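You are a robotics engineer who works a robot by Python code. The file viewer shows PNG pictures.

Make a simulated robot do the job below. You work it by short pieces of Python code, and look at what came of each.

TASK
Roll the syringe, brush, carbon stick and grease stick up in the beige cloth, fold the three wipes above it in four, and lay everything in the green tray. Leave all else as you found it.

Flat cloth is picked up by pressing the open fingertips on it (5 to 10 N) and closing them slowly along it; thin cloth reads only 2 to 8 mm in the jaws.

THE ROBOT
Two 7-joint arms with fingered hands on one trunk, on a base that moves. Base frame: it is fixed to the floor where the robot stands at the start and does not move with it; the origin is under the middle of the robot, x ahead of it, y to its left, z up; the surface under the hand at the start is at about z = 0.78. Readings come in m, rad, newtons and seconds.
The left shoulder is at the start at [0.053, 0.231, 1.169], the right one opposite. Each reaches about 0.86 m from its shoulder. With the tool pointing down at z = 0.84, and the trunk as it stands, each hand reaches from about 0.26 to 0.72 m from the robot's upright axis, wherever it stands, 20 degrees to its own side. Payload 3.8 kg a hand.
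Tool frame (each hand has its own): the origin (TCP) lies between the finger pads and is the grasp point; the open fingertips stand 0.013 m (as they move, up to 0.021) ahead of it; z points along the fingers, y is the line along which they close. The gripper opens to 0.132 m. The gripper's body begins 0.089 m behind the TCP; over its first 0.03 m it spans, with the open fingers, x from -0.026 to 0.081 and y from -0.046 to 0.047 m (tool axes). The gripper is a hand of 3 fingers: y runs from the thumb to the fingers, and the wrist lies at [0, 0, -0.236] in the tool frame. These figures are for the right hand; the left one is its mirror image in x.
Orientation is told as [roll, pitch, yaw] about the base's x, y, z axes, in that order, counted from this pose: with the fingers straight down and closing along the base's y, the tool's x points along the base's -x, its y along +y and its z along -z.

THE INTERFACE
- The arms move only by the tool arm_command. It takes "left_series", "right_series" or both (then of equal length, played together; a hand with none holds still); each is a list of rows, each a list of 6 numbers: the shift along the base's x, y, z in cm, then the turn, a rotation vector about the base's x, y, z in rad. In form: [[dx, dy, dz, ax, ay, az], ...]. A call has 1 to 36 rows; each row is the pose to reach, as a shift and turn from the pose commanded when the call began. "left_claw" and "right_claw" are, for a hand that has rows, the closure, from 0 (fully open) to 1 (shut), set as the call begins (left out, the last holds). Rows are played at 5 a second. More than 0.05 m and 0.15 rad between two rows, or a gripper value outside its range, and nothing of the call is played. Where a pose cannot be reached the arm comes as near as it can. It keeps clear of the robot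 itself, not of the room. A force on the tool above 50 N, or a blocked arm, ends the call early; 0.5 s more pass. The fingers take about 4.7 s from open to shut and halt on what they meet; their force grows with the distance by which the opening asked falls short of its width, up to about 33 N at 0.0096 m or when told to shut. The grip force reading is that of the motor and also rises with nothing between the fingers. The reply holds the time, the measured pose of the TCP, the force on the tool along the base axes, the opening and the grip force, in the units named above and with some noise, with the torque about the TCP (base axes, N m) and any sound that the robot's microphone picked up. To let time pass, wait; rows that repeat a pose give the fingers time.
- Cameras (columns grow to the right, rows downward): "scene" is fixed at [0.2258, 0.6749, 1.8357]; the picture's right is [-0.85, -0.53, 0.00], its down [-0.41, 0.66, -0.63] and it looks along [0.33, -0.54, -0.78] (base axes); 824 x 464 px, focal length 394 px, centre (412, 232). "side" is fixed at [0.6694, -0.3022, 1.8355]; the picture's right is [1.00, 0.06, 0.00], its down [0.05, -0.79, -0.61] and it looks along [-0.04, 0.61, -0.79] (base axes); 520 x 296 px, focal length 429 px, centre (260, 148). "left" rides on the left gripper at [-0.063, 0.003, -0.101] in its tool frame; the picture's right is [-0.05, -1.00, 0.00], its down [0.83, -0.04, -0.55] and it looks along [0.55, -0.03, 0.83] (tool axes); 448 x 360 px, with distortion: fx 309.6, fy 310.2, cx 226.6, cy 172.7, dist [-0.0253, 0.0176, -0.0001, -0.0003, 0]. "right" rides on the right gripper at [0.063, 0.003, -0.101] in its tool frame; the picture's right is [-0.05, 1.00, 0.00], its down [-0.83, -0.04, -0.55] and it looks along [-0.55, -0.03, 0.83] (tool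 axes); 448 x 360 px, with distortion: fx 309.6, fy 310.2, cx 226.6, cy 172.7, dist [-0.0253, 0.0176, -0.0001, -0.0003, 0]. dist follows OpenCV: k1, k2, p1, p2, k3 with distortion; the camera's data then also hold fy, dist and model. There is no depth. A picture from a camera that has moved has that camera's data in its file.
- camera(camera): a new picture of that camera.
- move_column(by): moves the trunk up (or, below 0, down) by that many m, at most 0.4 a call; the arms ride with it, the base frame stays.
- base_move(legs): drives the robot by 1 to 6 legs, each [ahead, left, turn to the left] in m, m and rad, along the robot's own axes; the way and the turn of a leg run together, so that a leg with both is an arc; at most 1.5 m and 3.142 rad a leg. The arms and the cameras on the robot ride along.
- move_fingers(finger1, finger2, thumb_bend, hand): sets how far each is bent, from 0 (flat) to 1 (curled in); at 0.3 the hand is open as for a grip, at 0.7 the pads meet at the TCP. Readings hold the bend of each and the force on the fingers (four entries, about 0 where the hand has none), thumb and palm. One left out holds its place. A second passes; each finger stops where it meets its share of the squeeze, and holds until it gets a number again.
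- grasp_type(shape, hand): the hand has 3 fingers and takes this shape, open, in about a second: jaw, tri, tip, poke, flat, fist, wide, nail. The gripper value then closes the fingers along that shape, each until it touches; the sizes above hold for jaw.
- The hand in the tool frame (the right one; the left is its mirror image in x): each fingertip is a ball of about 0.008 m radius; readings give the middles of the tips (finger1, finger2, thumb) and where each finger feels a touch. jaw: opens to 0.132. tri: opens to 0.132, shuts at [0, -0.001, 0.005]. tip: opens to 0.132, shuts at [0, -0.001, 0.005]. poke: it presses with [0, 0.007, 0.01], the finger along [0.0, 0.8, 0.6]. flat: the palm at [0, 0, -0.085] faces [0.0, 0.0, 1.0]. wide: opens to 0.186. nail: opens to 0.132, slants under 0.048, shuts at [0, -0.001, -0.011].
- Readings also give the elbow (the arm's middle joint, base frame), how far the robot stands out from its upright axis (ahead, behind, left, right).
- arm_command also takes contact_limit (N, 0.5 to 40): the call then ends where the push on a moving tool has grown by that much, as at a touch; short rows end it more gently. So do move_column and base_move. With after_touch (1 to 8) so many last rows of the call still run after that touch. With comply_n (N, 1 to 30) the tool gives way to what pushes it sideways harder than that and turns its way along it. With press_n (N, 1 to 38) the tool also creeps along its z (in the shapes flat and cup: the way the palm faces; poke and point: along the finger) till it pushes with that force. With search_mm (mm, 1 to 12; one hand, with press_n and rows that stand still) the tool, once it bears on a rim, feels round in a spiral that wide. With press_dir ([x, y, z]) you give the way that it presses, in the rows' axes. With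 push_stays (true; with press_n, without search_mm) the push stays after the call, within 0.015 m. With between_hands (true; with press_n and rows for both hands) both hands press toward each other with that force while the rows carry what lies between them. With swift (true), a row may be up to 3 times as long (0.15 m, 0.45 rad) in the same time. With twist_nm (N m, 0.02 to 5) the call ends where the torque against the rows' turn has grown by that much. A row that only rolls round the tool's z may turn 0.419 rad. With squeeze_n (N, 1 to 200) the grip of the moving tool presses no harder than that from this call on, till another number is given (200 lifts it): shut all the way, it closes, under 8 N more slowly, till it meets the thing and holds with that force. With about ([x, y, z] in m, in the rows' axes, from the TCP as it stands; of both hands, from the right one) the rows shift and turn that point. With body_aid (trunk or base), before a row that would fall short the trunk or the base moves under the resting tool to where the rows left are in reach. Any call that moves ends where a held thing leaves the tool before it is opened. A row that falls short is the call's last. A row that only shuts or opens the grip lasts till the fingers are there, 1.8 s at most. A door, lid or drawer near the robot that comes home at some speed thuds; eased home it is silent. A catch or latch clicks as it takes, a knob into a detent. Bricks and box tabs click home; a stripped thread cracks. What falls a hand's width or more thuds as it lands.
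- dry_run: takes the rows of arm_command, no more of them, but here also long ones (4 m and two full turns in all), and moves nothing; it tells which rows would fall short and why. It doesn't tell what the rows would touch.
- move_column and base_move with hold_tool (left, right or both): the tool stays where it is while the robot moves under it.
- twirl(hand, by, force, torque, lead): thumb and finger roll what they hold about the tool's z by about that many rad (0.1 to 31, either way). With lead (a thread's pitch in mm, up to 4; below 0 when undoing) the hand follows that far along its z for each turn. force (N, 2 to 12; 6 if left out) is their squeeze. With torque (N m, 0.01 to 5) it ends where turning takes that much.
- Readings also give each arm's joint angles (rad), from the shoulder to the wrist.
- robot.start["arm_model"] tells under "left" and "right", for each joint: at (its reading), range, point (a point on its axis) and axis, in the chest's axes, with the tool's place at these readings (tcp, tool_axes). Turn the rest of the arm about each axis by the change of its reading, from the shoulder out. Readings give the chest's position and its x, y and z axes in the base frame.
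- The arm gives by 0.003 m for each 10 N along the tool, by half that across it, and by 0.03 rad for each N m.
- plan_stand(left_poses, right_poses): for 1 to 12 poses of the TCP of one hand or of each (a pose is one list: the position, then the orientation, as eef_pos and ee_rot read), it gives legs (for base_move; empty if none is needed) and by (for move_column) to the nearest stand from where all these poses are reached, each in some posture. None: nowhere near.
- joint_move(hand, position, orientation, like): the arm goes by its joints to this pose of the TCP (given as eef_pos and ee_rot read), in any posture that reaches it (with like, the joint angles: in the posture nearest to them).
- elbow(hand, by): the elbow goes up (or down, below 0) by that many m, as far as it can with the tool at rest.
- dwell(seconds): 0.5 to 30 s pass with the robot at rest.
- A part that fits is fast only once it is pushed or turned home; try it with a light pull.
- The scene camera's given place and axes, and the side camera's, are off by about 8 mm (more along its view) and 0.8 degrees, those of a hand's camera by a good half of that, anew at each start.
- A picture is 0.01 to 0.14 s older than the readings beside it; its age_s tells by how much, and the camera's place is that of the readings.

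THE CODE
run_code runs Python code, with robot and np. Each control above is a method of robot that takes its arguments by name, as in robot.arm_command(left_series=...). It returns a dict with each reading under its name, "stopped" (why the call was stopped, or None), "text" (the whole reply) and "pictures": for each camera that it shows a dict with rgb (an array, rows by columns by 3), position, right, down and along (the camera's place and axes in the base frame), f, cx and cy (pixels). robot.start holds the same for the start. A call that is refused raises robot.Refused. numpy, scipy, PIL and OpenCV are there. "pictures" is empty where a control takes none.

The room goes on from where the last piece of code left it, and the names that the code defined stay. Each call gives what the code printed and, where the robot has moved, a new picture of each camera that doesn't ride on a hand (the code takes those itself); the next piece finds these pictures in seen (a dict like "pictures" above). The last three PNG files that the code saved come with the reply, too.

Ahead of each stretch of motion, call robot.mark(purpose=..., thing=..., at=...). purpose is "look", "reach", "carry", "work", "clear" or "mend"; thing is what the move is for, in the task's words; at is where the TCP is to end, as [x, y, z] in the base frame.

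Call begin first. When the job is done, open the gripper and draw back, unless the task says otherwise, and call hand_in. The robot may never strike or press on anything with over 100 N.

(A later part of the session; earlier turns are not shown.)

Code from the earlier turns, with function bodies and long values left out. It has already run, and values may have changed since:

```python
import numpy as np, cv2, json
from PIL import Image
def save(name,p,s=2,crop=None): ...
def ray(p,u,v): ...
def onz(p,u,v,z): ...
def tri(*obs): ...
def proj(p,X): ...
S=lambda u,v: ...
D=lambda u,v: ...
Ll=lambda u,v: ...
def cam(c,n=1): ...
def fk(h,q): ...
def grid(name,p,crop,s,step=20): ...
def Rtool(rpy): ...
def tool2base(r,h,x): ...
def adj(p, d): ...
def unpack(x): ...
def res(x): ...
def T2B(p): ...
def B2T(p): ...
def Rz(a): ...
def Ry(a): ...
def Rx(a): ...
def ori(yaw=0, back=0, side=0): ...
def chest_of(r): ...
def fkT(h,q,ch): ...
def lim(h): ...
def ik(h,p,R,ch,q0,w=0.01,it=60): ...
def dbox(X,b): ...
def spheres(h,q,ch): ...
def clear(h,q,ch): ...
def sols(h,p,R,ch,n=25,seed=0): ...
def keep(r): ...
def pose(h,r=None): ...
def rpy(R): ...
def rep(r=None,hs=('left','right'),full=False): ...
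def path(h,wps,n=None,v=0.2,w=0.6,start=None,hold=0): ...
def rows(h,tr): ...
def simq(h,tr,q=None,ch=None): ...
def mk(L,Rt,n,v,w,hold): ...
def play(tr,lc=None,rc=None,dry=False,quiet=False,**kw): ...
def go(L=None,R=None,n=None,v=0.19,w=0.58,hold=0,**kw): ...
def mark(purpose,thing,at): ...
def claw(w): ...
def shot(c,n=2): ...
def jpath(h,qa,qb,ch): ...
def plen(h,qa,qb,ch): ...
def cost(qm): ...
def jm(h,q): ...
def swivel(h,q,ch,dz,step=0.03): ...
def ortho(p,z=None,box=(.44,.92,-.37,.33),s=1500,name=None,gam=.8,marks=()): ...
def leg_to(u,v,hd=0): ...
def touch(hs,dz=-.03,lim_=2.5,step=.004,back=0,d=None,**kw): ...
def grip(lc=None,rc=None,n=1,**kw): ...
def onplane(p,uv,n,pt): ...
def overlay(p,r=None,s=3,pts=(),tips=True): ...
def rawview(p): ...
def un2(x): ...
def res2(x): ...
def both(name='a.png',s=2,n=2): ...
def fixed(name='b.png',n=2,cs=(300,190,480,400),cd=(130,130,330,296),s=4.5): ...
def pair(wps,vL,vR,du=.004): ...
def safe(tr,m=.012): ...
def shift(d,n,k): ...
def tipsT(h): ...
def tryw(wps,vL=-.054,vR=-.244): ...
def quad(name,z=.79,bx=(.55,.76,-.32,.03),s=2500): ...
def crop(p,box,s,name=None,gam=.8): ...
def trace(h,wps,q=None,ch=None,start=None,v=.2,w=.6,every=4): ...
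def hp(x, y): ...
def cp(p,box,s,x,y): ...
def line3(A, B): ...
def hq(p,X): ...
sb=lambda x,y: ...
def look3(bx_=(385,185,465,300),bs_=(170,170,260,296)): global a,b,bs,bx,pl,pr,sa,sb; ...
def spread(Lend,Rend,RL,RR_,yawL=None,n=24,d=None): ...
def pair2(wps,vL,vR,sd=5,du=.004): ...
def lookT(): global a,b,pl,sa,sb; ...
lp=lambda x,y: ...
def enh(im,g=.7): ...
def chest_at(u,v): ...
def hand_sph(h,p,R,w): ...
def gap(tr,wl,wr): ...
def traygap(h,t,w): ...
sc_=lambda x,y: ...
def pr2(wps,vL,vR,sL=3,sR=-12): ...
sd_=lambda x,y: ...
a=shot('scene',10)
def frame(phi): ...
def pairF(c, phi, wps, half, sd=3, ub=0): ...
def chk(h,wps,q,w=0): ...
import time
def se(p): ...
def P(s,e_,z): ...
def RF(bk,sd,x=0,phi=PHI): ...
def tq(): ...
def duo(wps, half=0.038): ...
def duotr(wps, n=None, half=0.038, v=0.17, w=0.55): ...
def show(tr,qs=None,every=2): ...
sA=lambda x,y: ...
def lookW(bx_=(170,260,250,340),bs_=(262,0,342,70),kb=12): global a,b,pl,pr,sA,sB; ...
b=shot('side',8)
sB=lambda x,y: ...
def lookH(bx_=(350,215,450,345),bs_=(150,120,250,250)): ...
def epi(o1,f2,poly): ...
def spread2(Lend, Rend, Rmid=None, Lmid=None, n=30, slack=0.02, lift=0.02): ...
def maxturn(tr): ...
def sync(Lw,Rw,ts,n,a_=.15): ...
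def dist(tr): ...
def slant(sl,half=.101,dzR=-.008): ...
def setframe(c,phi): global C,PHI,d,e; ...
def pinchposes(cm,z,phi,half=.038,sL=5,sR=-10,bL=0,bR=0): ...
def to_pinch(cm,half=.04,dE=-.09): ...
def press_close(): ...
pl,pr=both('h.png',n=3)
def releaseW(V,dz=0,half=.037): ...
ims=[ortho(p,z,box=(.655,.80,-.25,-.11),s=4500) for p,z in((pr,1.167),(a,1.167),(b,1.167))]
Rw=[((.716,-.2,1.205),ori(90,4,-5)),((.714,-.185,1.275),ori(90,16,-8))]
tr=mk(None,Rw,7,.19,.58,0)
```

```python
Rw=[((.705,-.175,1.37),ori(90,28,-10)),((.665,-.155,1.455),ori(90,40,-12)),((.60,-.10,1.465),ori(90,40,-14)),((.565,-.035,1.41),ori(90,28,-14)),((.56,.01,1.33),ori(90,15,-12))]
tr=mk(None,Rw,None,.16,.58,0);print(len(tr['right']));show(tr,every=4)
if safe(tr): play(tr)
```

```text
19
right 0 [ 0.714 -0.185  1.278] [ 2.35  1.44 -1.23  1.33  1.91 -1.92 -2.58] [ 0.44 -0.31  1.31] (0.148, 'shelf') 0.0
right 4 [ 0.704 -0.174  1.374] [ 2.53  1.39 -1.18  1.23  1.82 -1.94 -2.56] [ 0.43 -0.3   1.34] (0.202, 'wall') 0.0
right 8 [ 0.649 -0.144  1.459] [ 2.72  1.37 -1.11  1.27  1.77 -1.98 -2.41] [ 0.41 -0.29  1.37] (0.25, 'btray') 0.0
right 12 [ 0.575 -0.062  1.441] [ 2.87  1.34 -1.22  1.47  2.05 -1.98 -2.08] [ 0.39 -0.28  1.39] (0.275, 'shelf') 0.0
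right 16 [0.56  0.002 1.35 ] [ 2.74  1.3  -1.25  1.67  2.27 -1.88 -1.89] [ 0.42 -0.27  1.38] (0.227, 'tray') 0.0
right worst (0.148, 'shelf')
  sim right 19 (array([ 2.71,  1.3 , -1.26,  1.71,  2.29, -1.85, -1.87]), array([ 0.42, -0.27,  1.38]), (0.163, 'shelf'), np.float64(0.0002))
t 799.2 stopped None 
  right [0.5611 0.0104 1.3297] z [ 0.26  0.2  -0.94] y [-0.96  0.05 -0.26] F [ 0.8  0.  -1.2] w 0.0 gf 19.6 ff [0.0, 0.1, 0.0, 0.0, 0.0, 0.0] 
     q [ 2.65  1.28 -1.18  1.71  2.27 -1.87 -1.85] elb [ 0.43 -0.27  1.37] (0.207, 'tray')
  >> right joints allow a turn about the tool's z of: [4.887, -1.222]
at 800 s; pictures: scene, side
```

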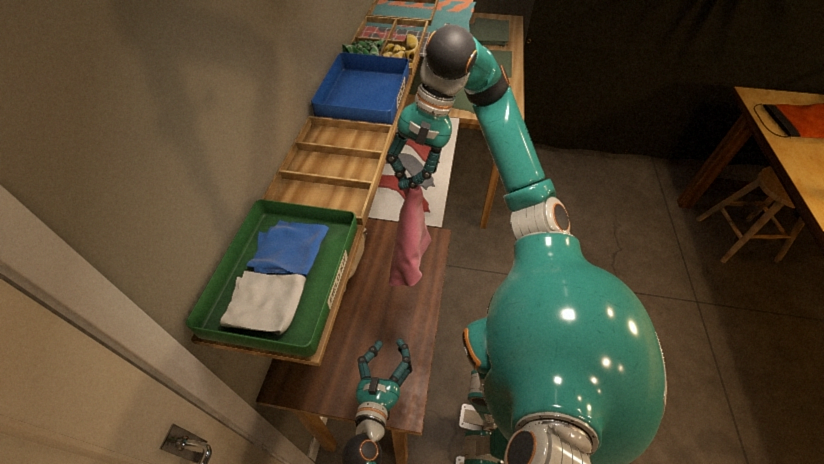

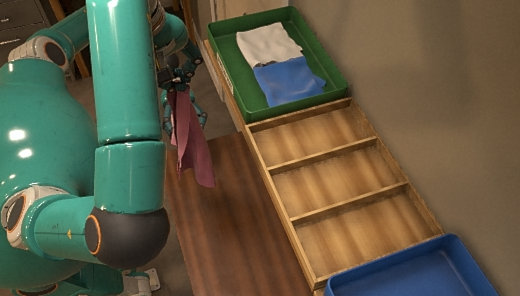

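```python
lookH((360,160,460,290),(130,80,230,210))
```

```text
at 807 s; pictures: h.png, a.png
```

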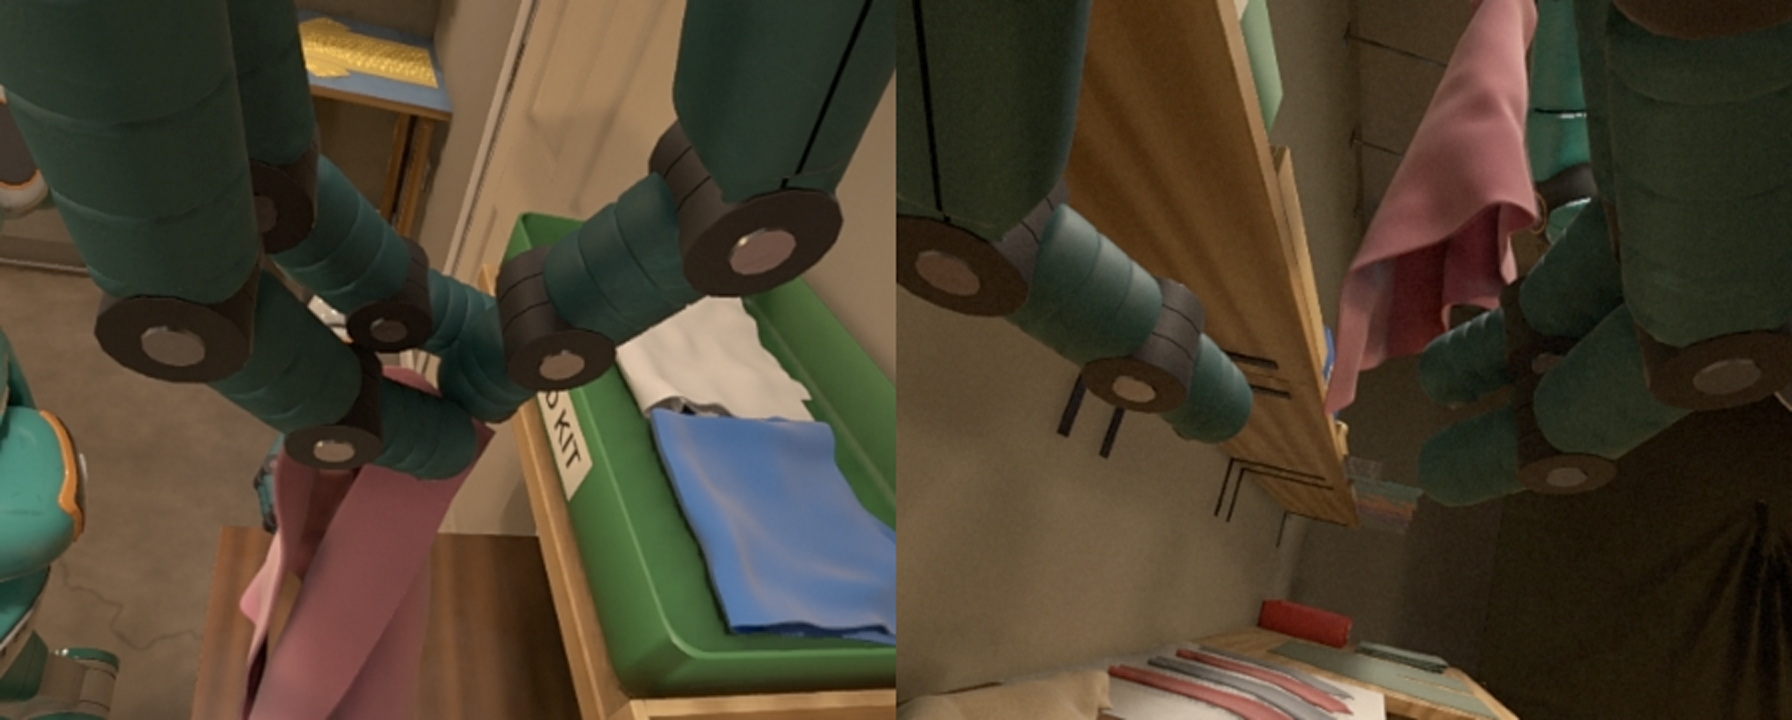

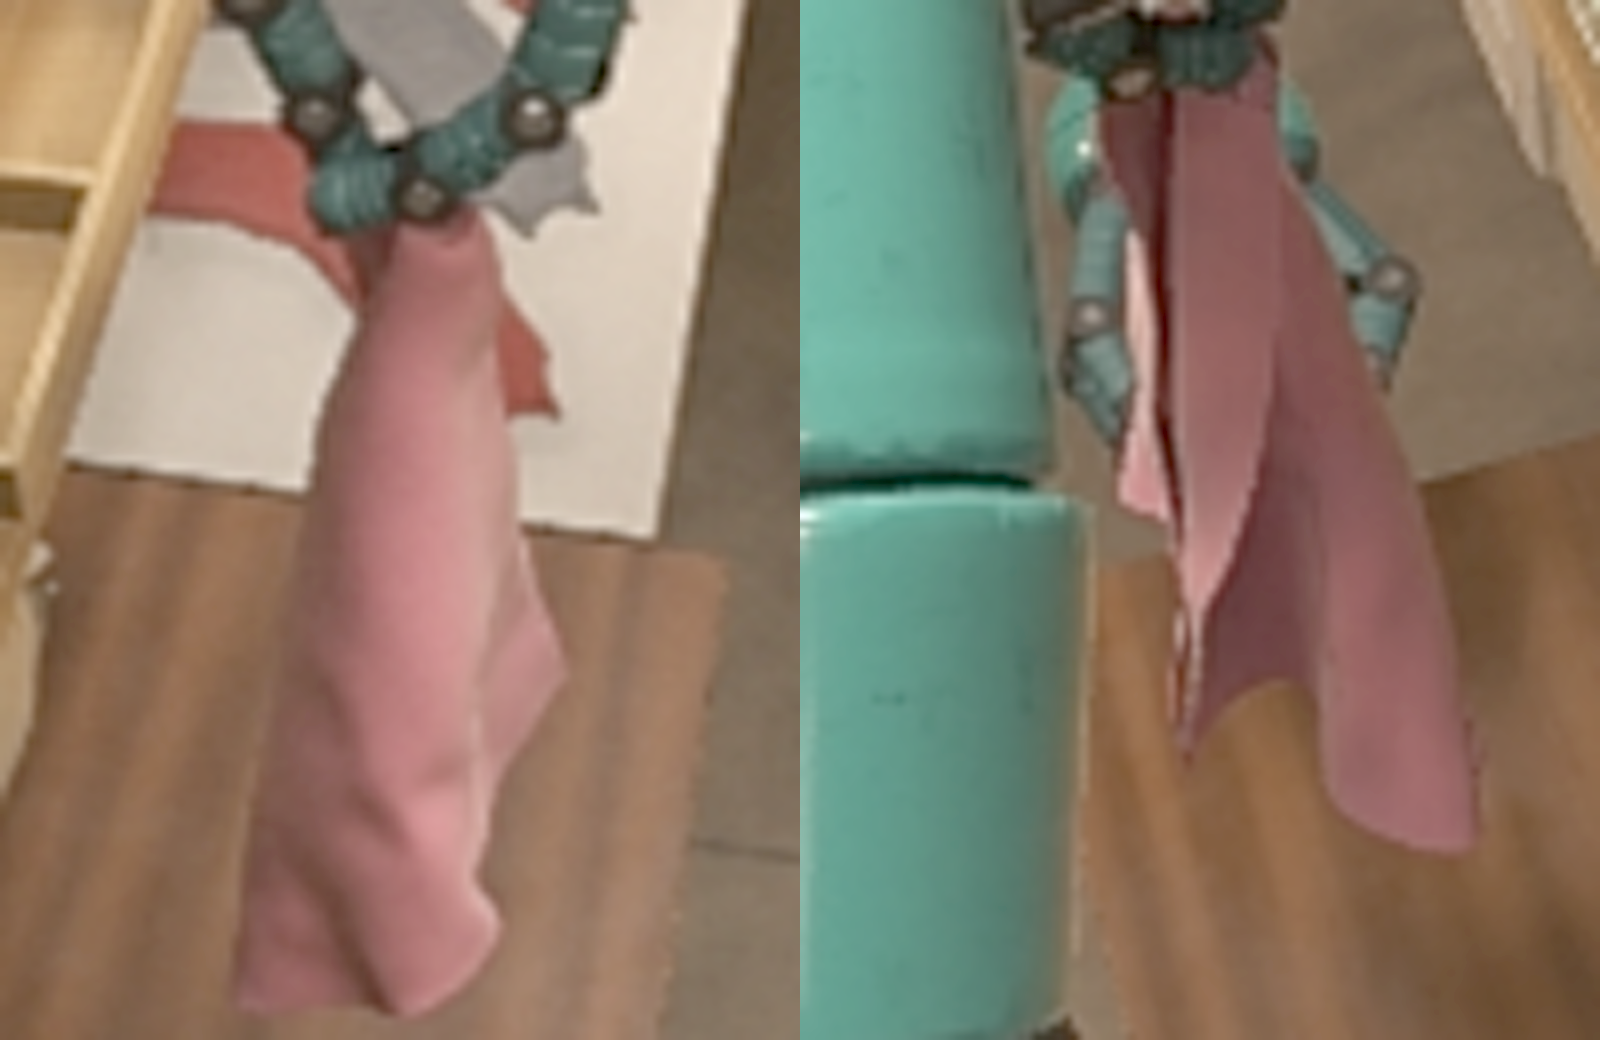

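```python
Rw=[((.56,.022,1.285),ori(40,10,-10)),((.561,.032,1.235),ori(-18,5,-9)),((.562,.038,1.185),ori(-78,2,-8))]
tr=mk(None,Rw,27,.19,.58,0);print(maxturn(tr));tx=robot.dry_run(right_series=rows('right',tr['right']))['text'];print(tx[:100])
if safe(tr) and maxturn(tr)<.149 and 'every row' in tx: play(tr)
```

```text
0.12799359153682632
every row is in reach
right fingertips at the last pose, as now bent (base frame): [[0.501, 0.269, 1
  sim right 27 (array([ 2.85,  1.27, -1.83,  1.99,  2.43, -1.45,  0.95]), array([ 0.42, -0.26,  1.39]), (0.086, 'tray'), np.float64(0.0002))
t 812.6 stopped None 
  right [0.5615 0.0379 1.1853] z [ 0.04  0.14 -0.99] y [0.98 0.19 0.07] F [ 0.7 -0.6 -0.3] w 0.0 gf 20.1 ff [0.0, 0.1, 0.0, 0.0, 0.0, 0.0] 
     q [ 2.61  1.29 -1.52  1.99  2.34 -1.56  1.07] elb [ 0.45 -0.27  1.36] (0.087, 'tray')
  >> right joints allow a turn about the tool's z of: [2.094, -4.363]
at 813 s; pictures: scene, side
```

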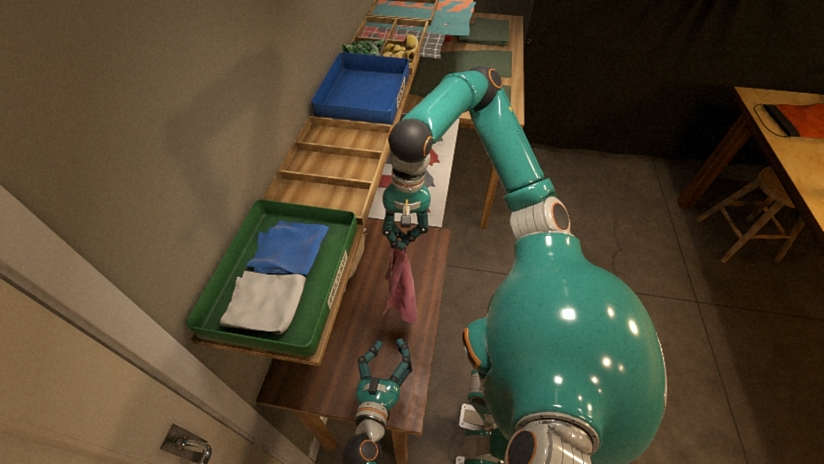

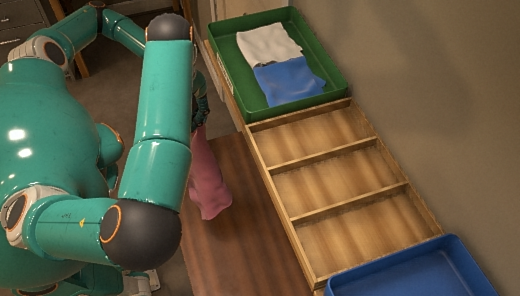

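```python
shot('scene',3);time.sleep(2);lookH((360,225,450,335),(165,130,255,240))
```

```text
at 815 s; pictures: h.png, a.png
```

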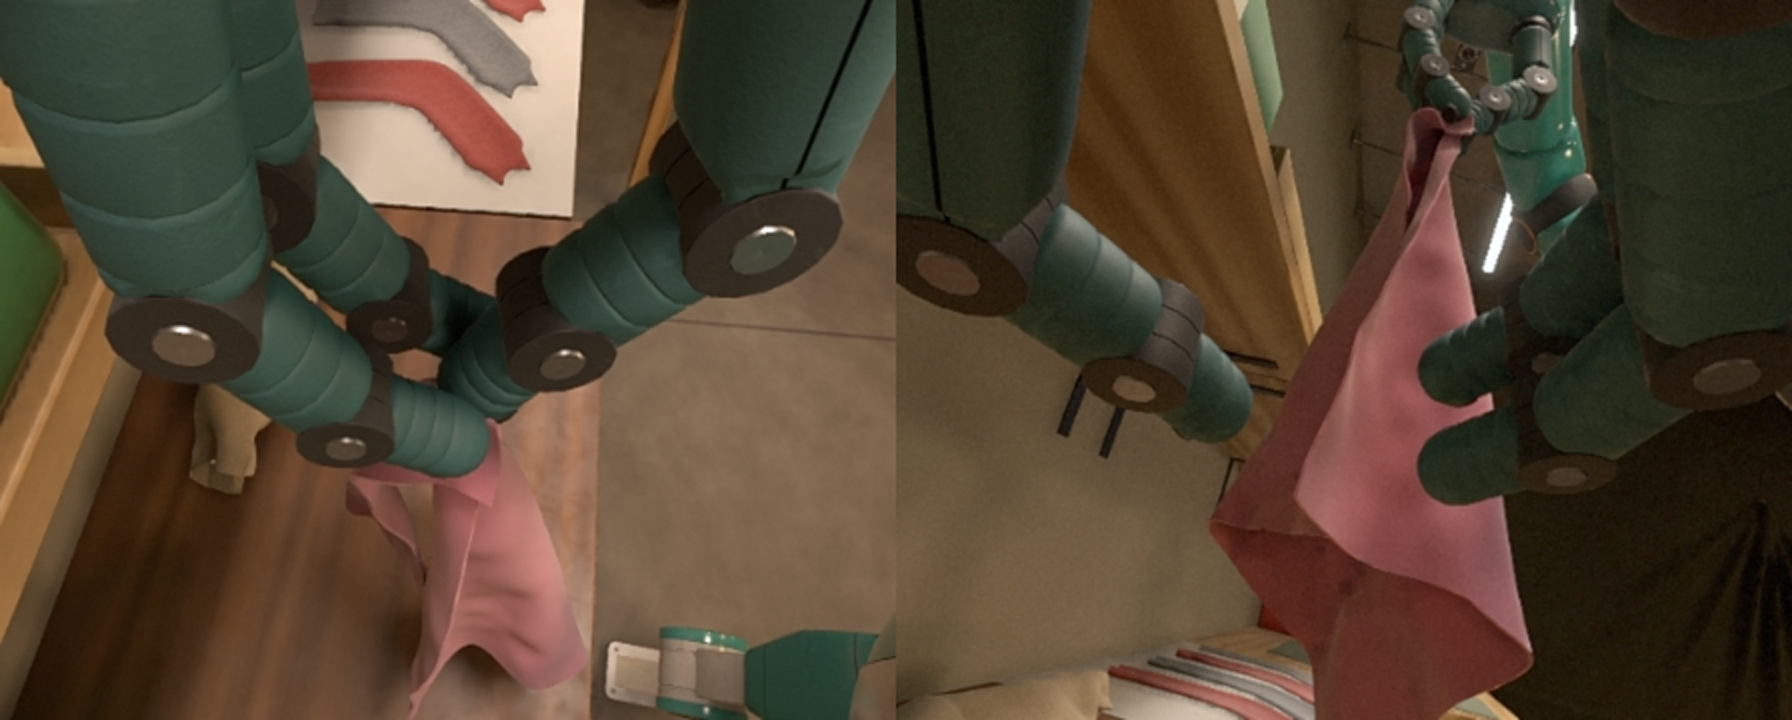

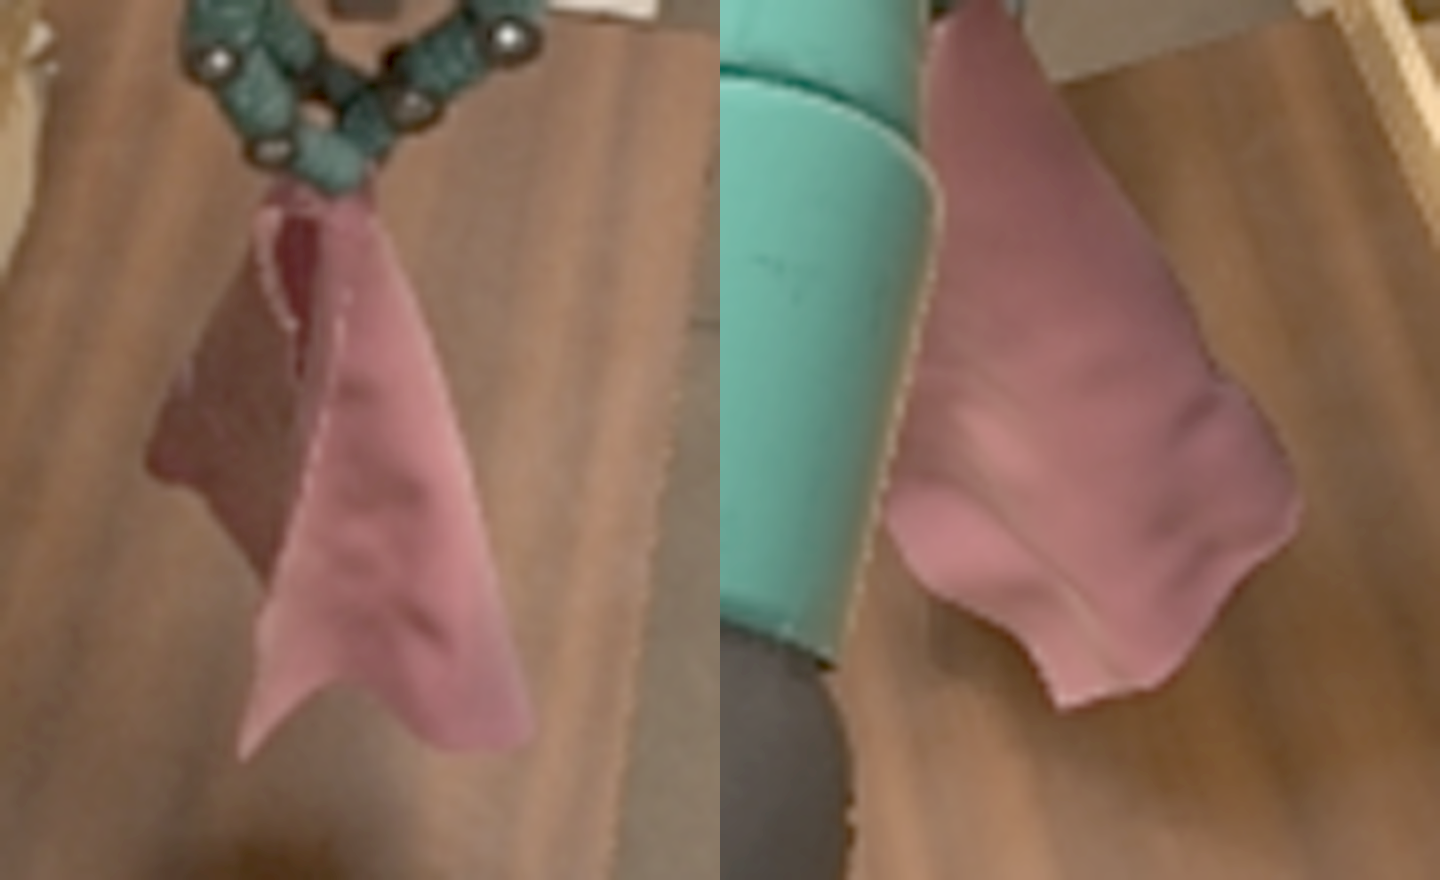

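```python
print('C',tri(hp(1296,497),sA(243,762)))
poly=[(243,762),(300,712),(340,680),(380,700),(440,750),(530,735)]
for xy in[(1310,520),(1335,543),(1370,564),(1420,582),(1490,610)]: print('bottom',xy,epi(hp(*xy),sA,poly))
poly=[(243,762),(255,690),(262,625),(300,510),(335,370)]
for xy in[(1302,465),(1318,425),(1340,370)]: print('side',xy,epi(hp(*xy),sA,poly))
poly=[(148,465),(195,490),(235,545),(268,590)]
for xy in[(1212,527),(1260,530),(1310,535)]: print('inner',xy,epi(hp(*xy),sA,poly))
print('inner B',tri(hp(423,578),hp(1320,538)))
```

```text
C (array([0.5837, 0.1161, 0.9614]), [0.00030824845326780963, 0.0003082484532678484])
bottom (1310, 520) (array([0.579, 0.107, 0.957]), 0.0)
bottom (1335, 543) (array([0.571, 0.093, 0.952]), 0.0)
bottom (1370, 564) (array([0.559, 0.078, 0.949]), 0.0001)
bottom (1420, 582) (array([0.541, 0.086, 0.947]), 0.0001)
bottom (1490, 610) (array([0.518, 0.09 , 0.943]), 0.0001)
side (1302, 465) (array([0.583, 0.121, 0.97 ]), 0.0009)
side (1318, 425) (array([0.581, 0.126, 0.982]), 0.0004)
side (1340, 370) (array([0.578, 0.129, 0.999]), 0.0)
inner (1212, 527) (array([0.635, 0.014, 0.952]), 0.0)
inner (1260, 530) (array([0.609, 0.032, 0.955]), 0.0)
inner (1310, 535) (array([0.586, 0.054, 0.956]), 0.0018)
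inner B (array([0.5843, 0.05  , 0.9562]), [0.003300144111417123, 0.0033001441114173715])
at 815 s; pictures: none, as the robot has not moved
```

```python
RLg=Rz(-17)@ori(100,0,76);pg=np.array([.576,.101,.977])
Lw=[(pg-.04*RLg[:,2]+[0,0,-.006],Rz(-11)@ori(100,0,76)),(pg,RLg)];tr=mk(Lw,None,9,.19,.58,0);print(gap(tr,.03,0),traygap('left',tr['left'],.03))
if safe(tr):
    mark('reach','pink wipe',pg);play(tr,lc=claw(.03))
lookH((360,245,450,355),(165,110,255,220))
```

```text
(np.float64(0.179), 8) 0.062
  sim left 9 (array([ 1.12,  0.92, -0.88,  1.99,  2.27, -0.77, -2.52]), array([0.5 , 0.58, 1.01]), (0.057, 'shelf'), np.float64(0.0001))
t 817.2 stopped None 
  left [0.5759 0.1009 0.9769] z [-0.29 -0.93 -0.24] y [-0.95  0.25  0.18] F [-0.3 -0.3  0. ] w 0.029 gf 0.1 ff [0.1, 0.1, 0.0, 0.1, 0.0, 0.0] 
     q [ 1.13  0.93 -0.89  1.99  2.28 -0.77 -2.53] elb [0.51 0.58 1.01] (0.058, 'shelf')
  >> left joints allow a turn about the tool's z of: [0.698, -5.934]
at 818 s; pictures: scene, side, h.png, a.png
```

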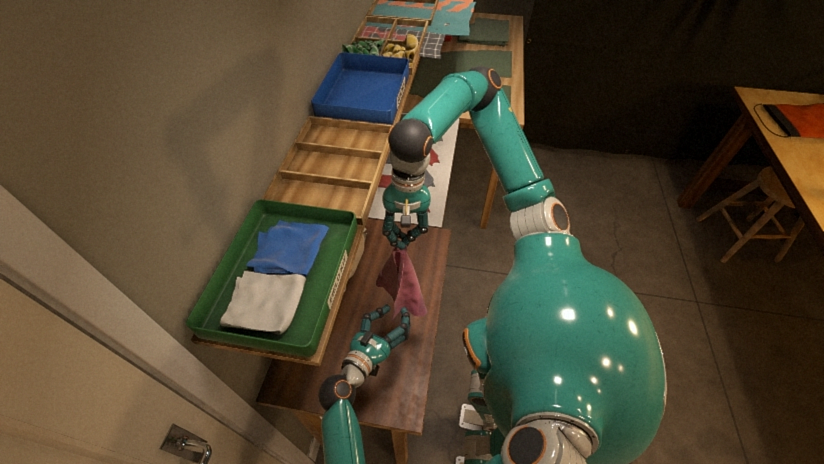

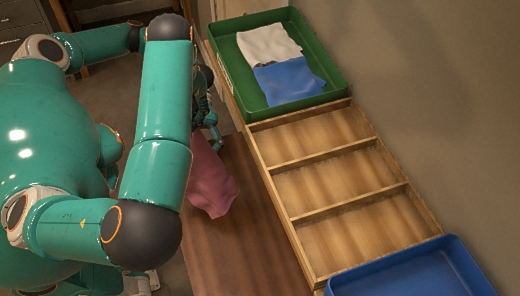

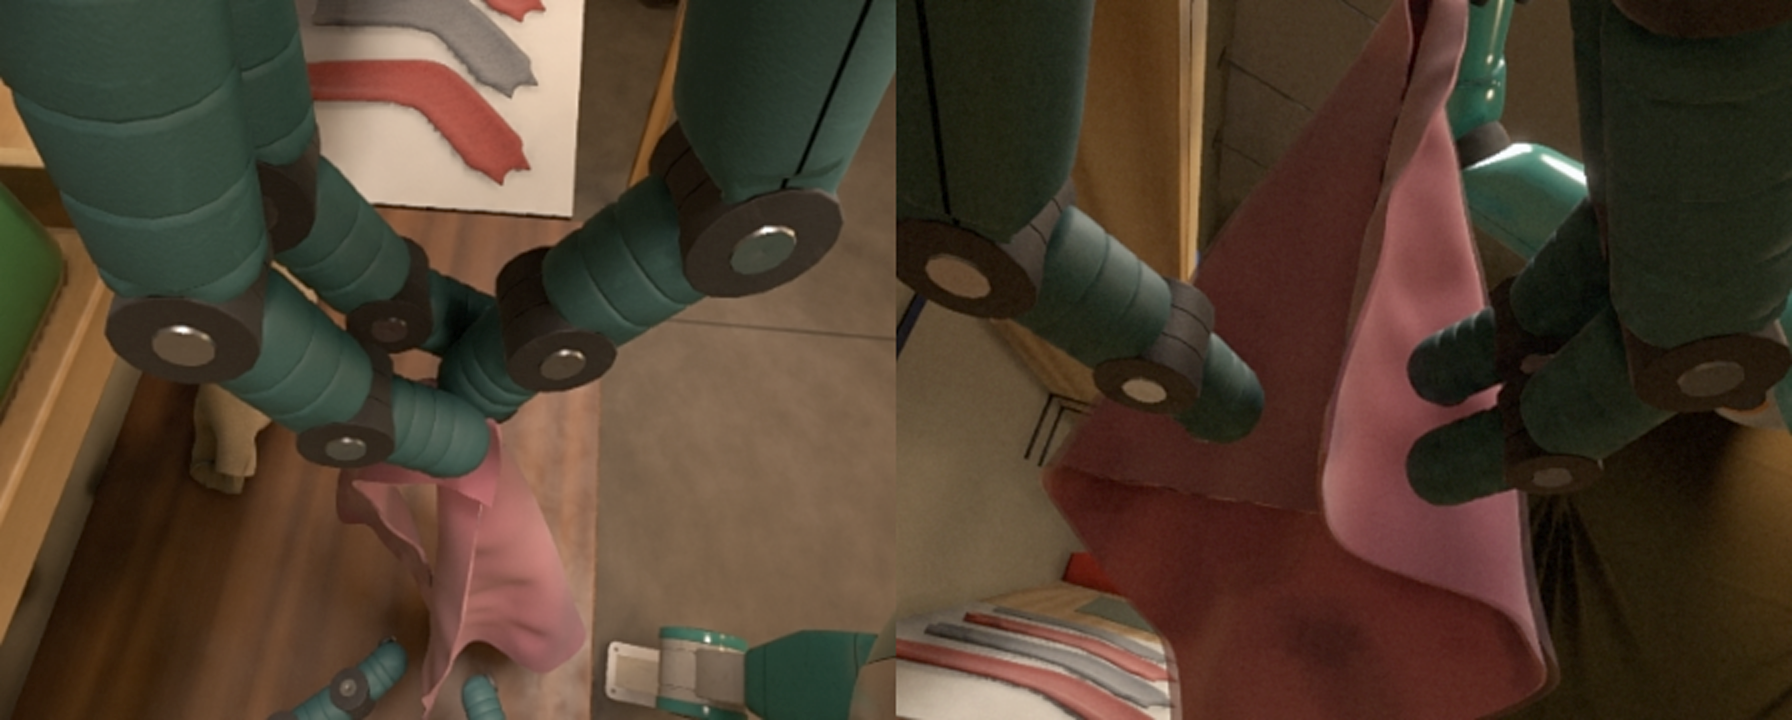

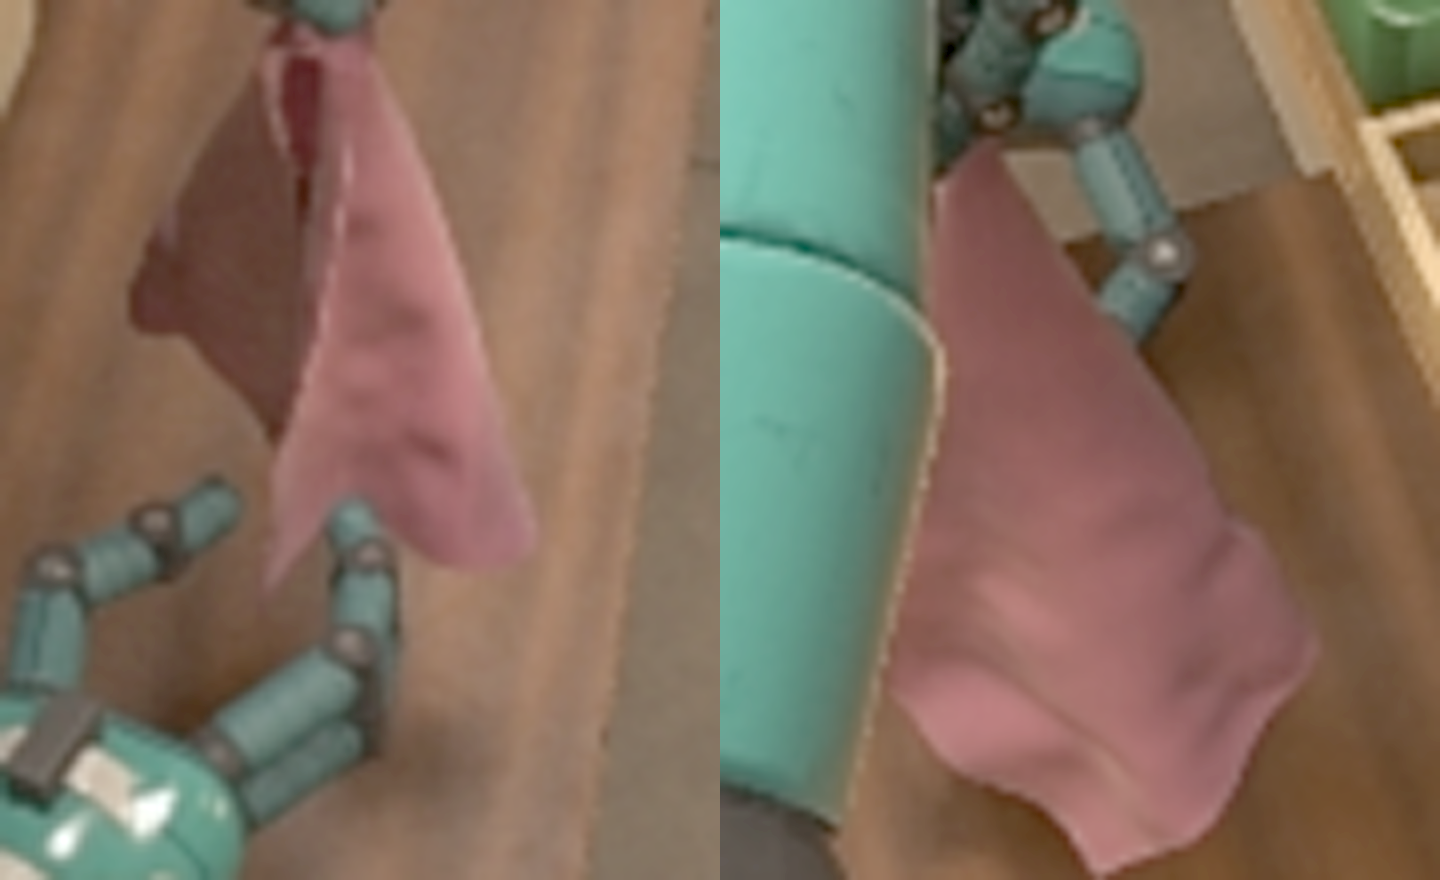

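```python
lookH((360,245,450,355),(165,110,255,220));pL,RL_=pose('left')
X=tri(hp(1325,512),sA(266,595));print(X,(RL_.T@(X[0]-pL)).round(3))
poly=[(424,719),(428,700),(440,680),(455,640),(466,580),(480,505)]
for xy in[(1322,480),(1325,420),(1336,375),(1352,330)]:
    X=epi(hp(*xy),hp,poly);print(xy,X,(RL_.T@(X[0]-pL)).round(3))
```

```text
(array([0.5761, 0.1091, 0.953 ]), [0.0020327814378153495, 0.0020327814378155026]) [-0.025 -0.002 -0.002]
(1322, 480) (array([0.575, 0.103, 0.959]), 0.0) [-0.018 -0.002  0.003]
(1325, 420) (array([0.577, 0.106, 0.969]), 0.001) [-0.009 -0.001 -0.003]
(1336, 375) (array([0.576, 0.105, 0.979]), 0.0013) [ 0.001  0.001 -0.004]
(1352, 330) (array([0.575, 0.105, 0.989]), 0.0012) [ 0.01   0.004 -0.006]
at 818 s; pictures: h.png, a.png
```

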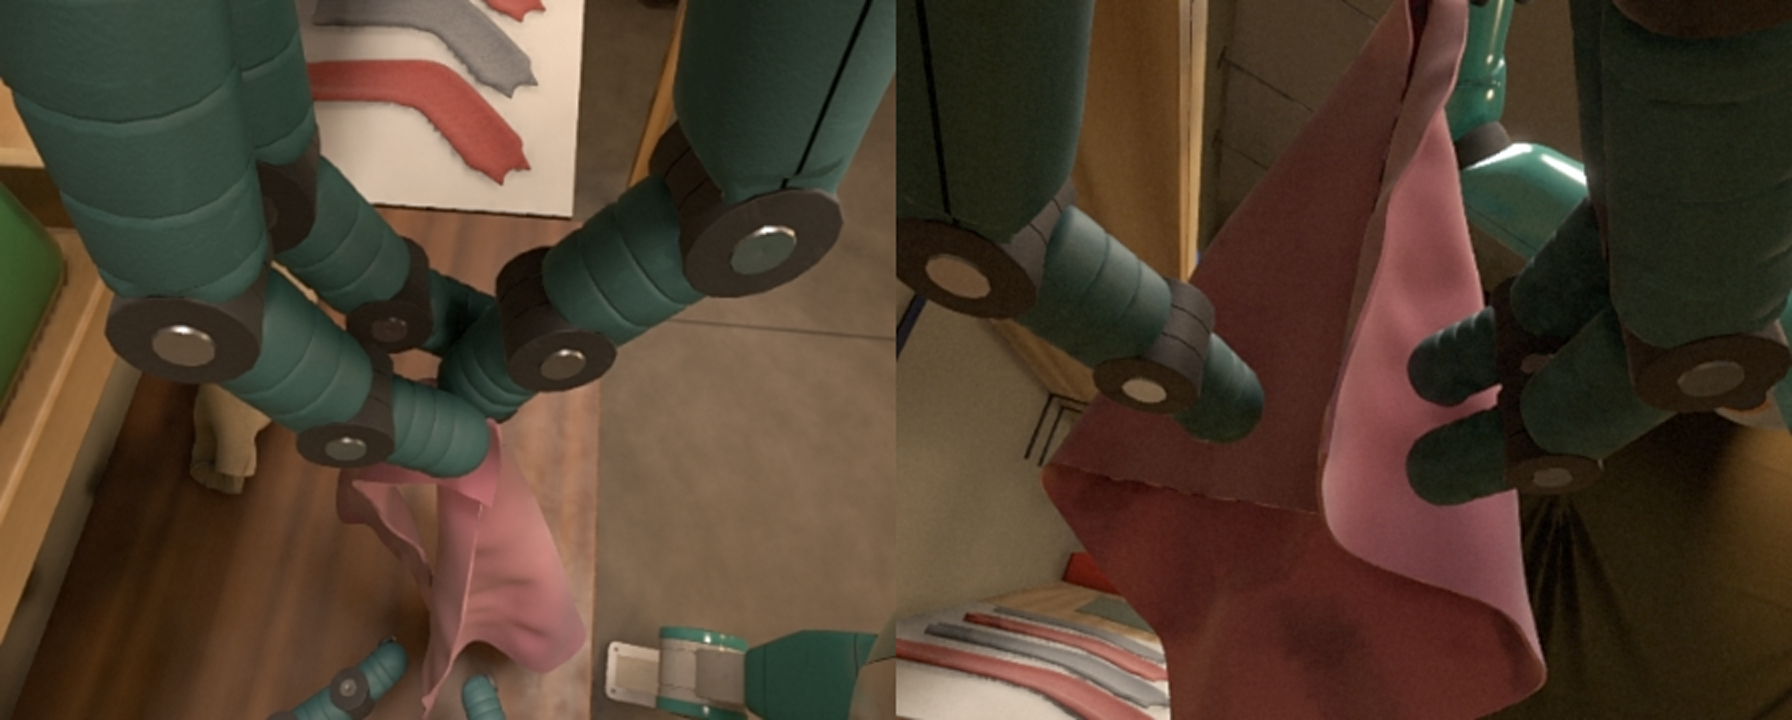

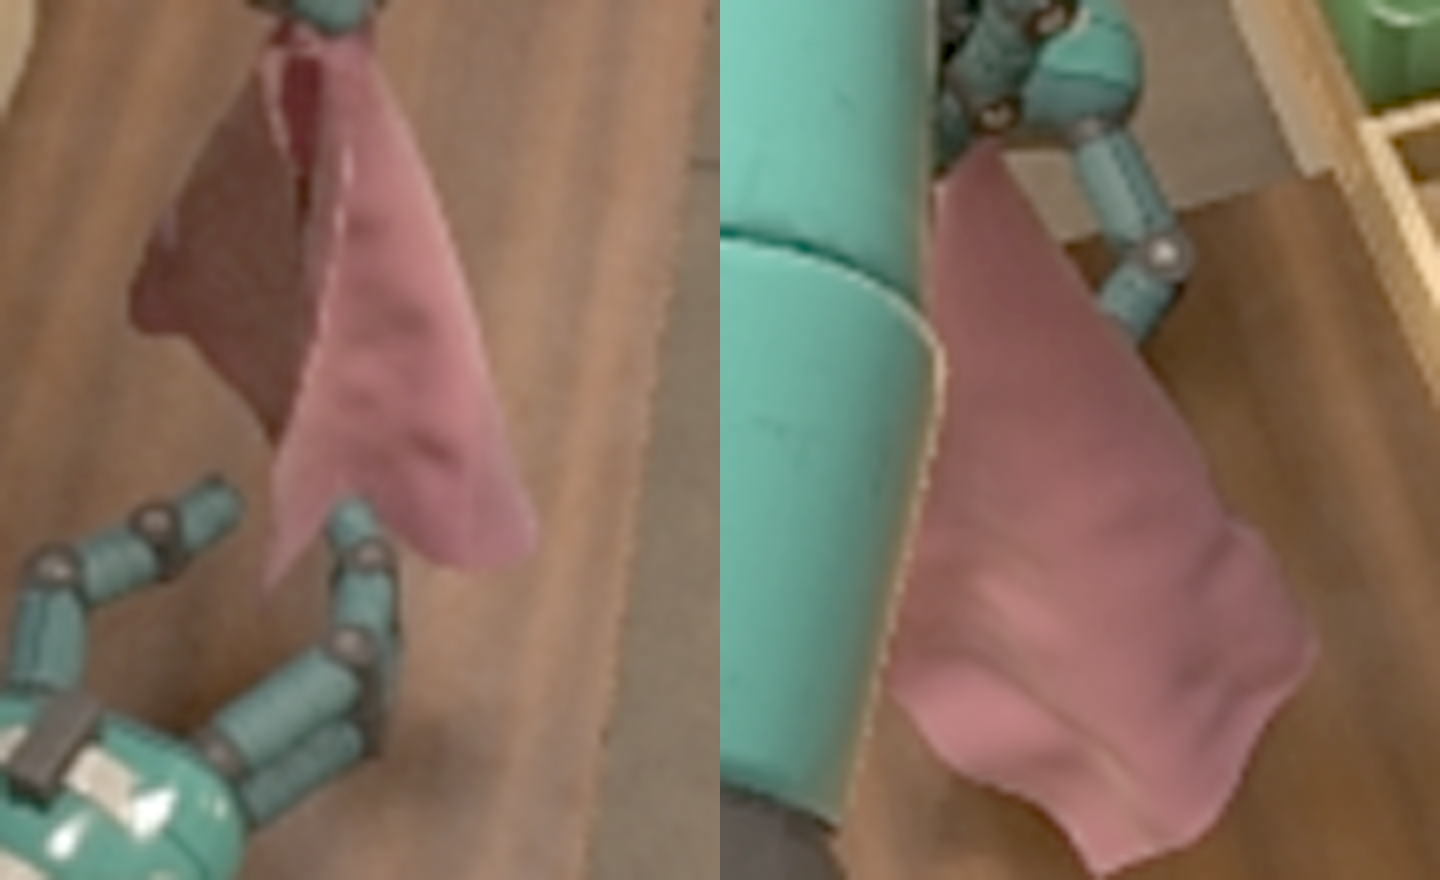

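```python
pL,RL_=pose('left');G2=pL+.011*RL_[:,2]-.003*RL_[:,0]
play(mk([(G2,RL_)],None,2,.19,.58,5),lc=1,squeeze_n=20)
lookH((360,245,450,355),(165,110,255,220))
```

```text
t 819.9 stopped None 
  left [0.572  0.0918 0.9722] z [-0.29 -0.93 -0.24] y [-0.95  0.25  0.18] F [-0.3 -0.1  0.5] w 0.0 gf 19.9 ff [0.0, 0.0, 0.1, 0.0, 0.0, 0.1] 
     q [ 1.14  0.9  -0.91  1.99  2.26 -0.75 -2.52] elb [0.51 0.58 1.01] (0.063, 'shelf')
  >> left joints allow a turn about the tool's z of: [0.698, -5.934]
at 822 s; pictures: scene, side, h.png, a.png
```

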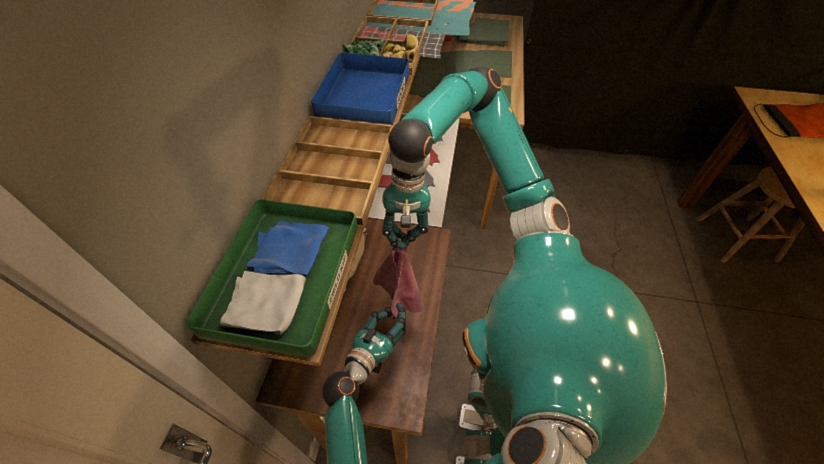

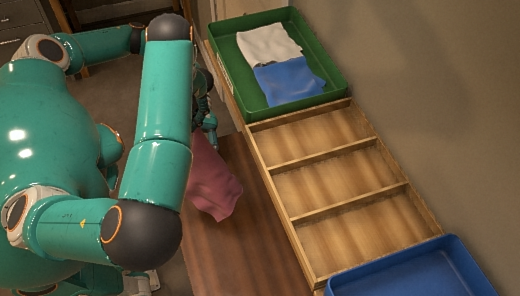

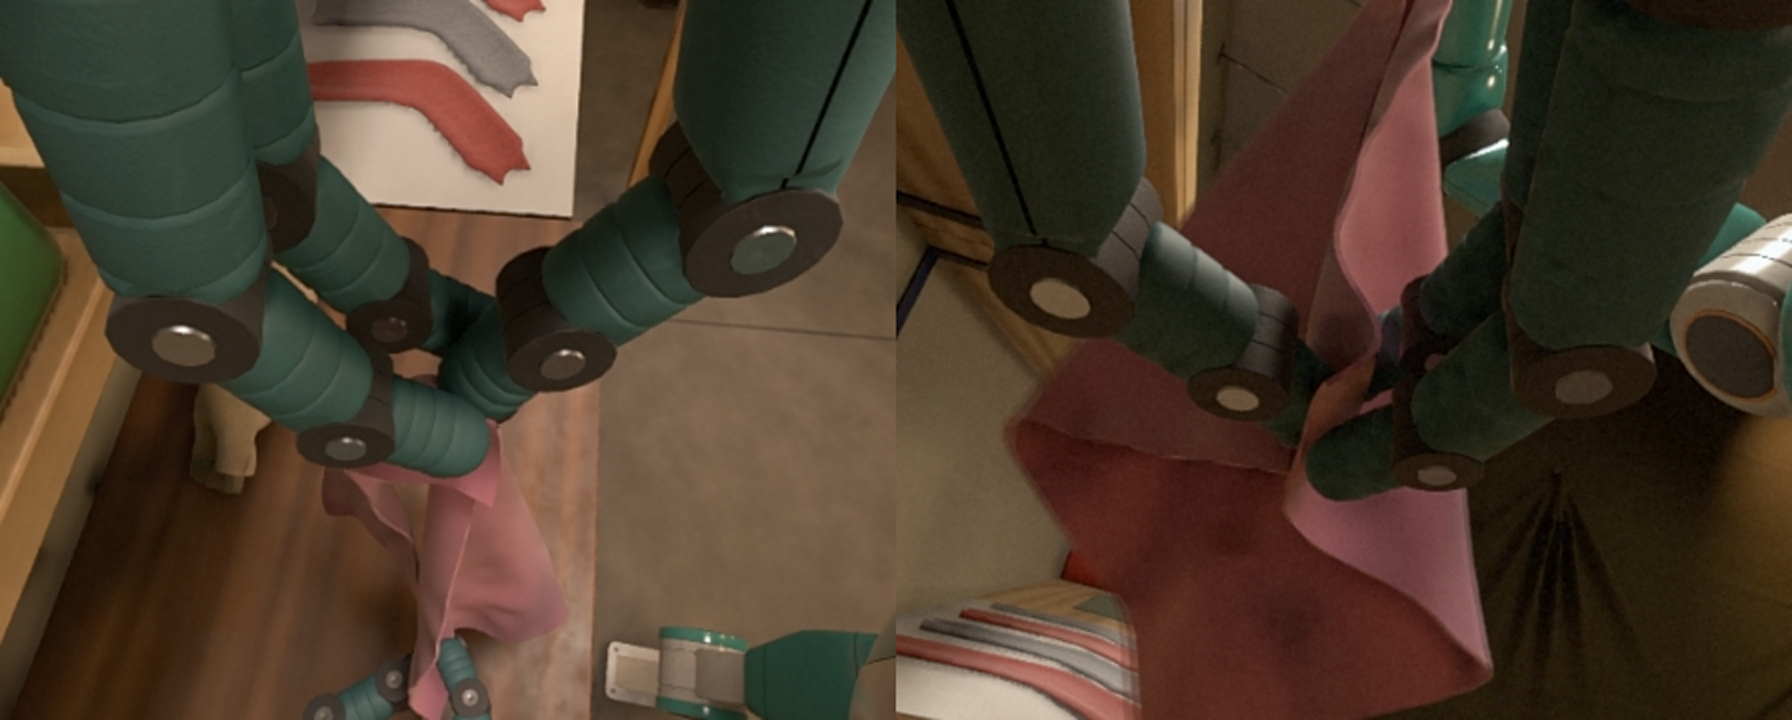

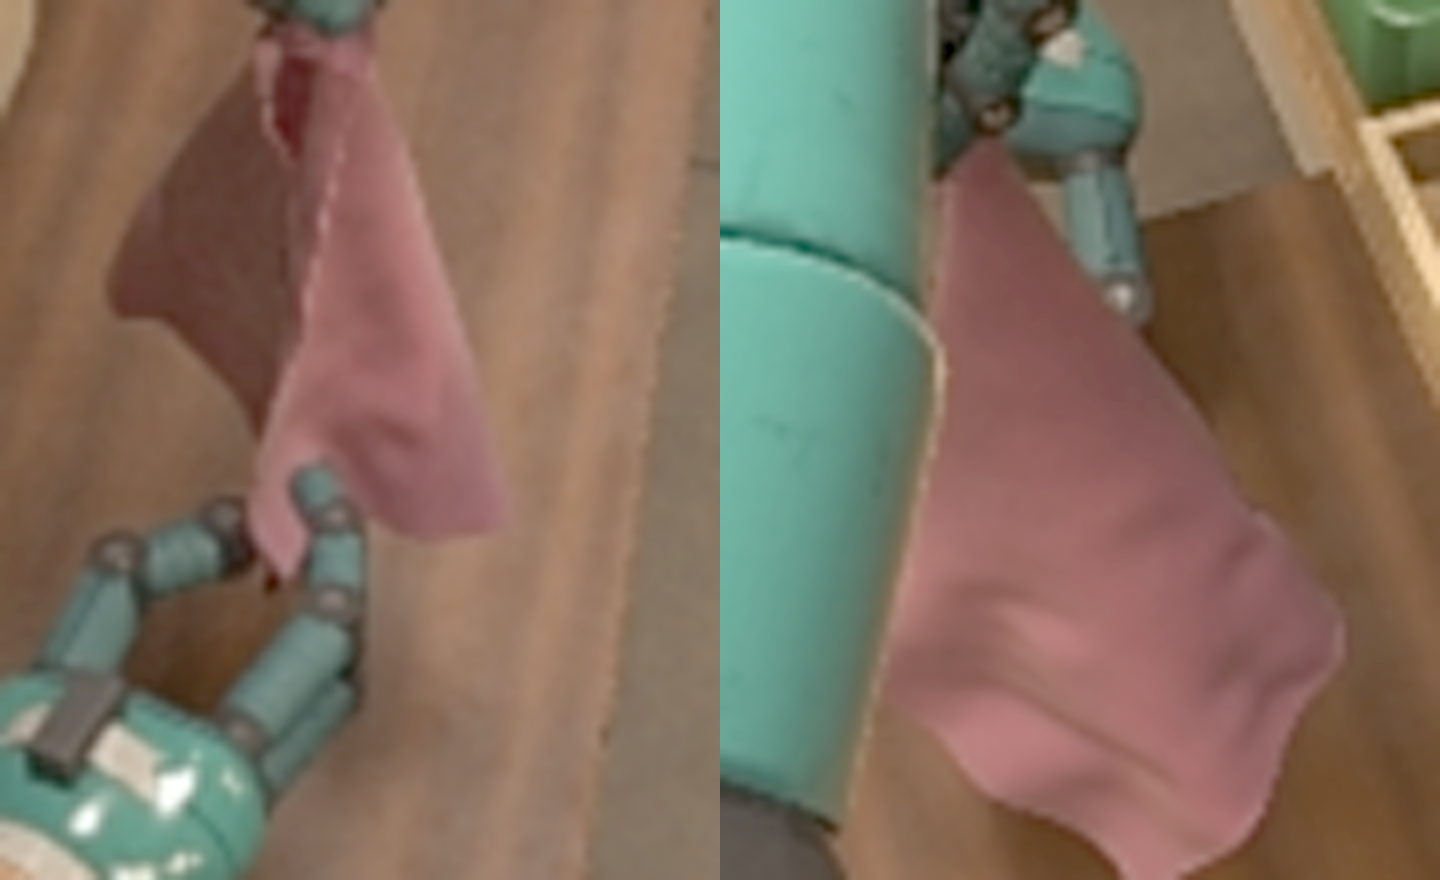

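```python
Lw=[((.575,.135,.998),Rz(-10)@ori(98,0,58)),((.574,.18,1.035),Rz(-3)@ori(95,0,33)),((.57,.212,1.068),ori(97,2,10))]
Rw=[((.565,.031,1.16),ori(-95,2,-8)),((.572,.018,1.122),ori(-113,5,-8)),((.58,.01,1.08),ori(-132,10,-7))]
tr=sync(Lw,Rw,[1,2,3],18);print(dist(tr))
print(gap(tr,0,0),traygap('left',tr['left'],0),traygap('right',tr['right'],0),maxturn(tr))
tx=robot.dry_run(**{h+'_series':rows(h,t) for h,t in tr.items()})['text'];print(tx[:100])
if safe(tr) and 'every row' in tx and maxturn(tr)<.149 and gap(tr,0,0)[0]>.02 and traygap('right',tr['right'],0)>.012:
    mark('work','pink wipe',tr['right'][-1][0]);play(tr)
```

```text
[0.219 0.216 0.211 0.205 0.2   0.195 0.19  0.187 0.184 0.183 0.183 0.185 0.187 0.19  0.194 0.199 0.202 0.203]
(np.float64(0.128), 17) 0.014 0.035 0.0874105095279833
every row is in reach
left fingertips at the last pose, as now bent (base frame): [[0.434, 0.426, 1.
  sim left 18 (array([ 2.11,  1.1 , -1.19,  2.16,  2.  , -1.46, -1.44]), array([0.54, 0.55, 1.27]), (0.009, 'shelf'), np.float64(0.0))
  sim right 18 (array([ 2.6 ,  1.39, -1.77,  2.3 ,  2.05, -1.25,  2.07]), array([ 0.43, -0.3 ,  1.34]), (0.031, 'shelf'), np.float64(0.0002))
at 822 s; pictures: scene, side
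```

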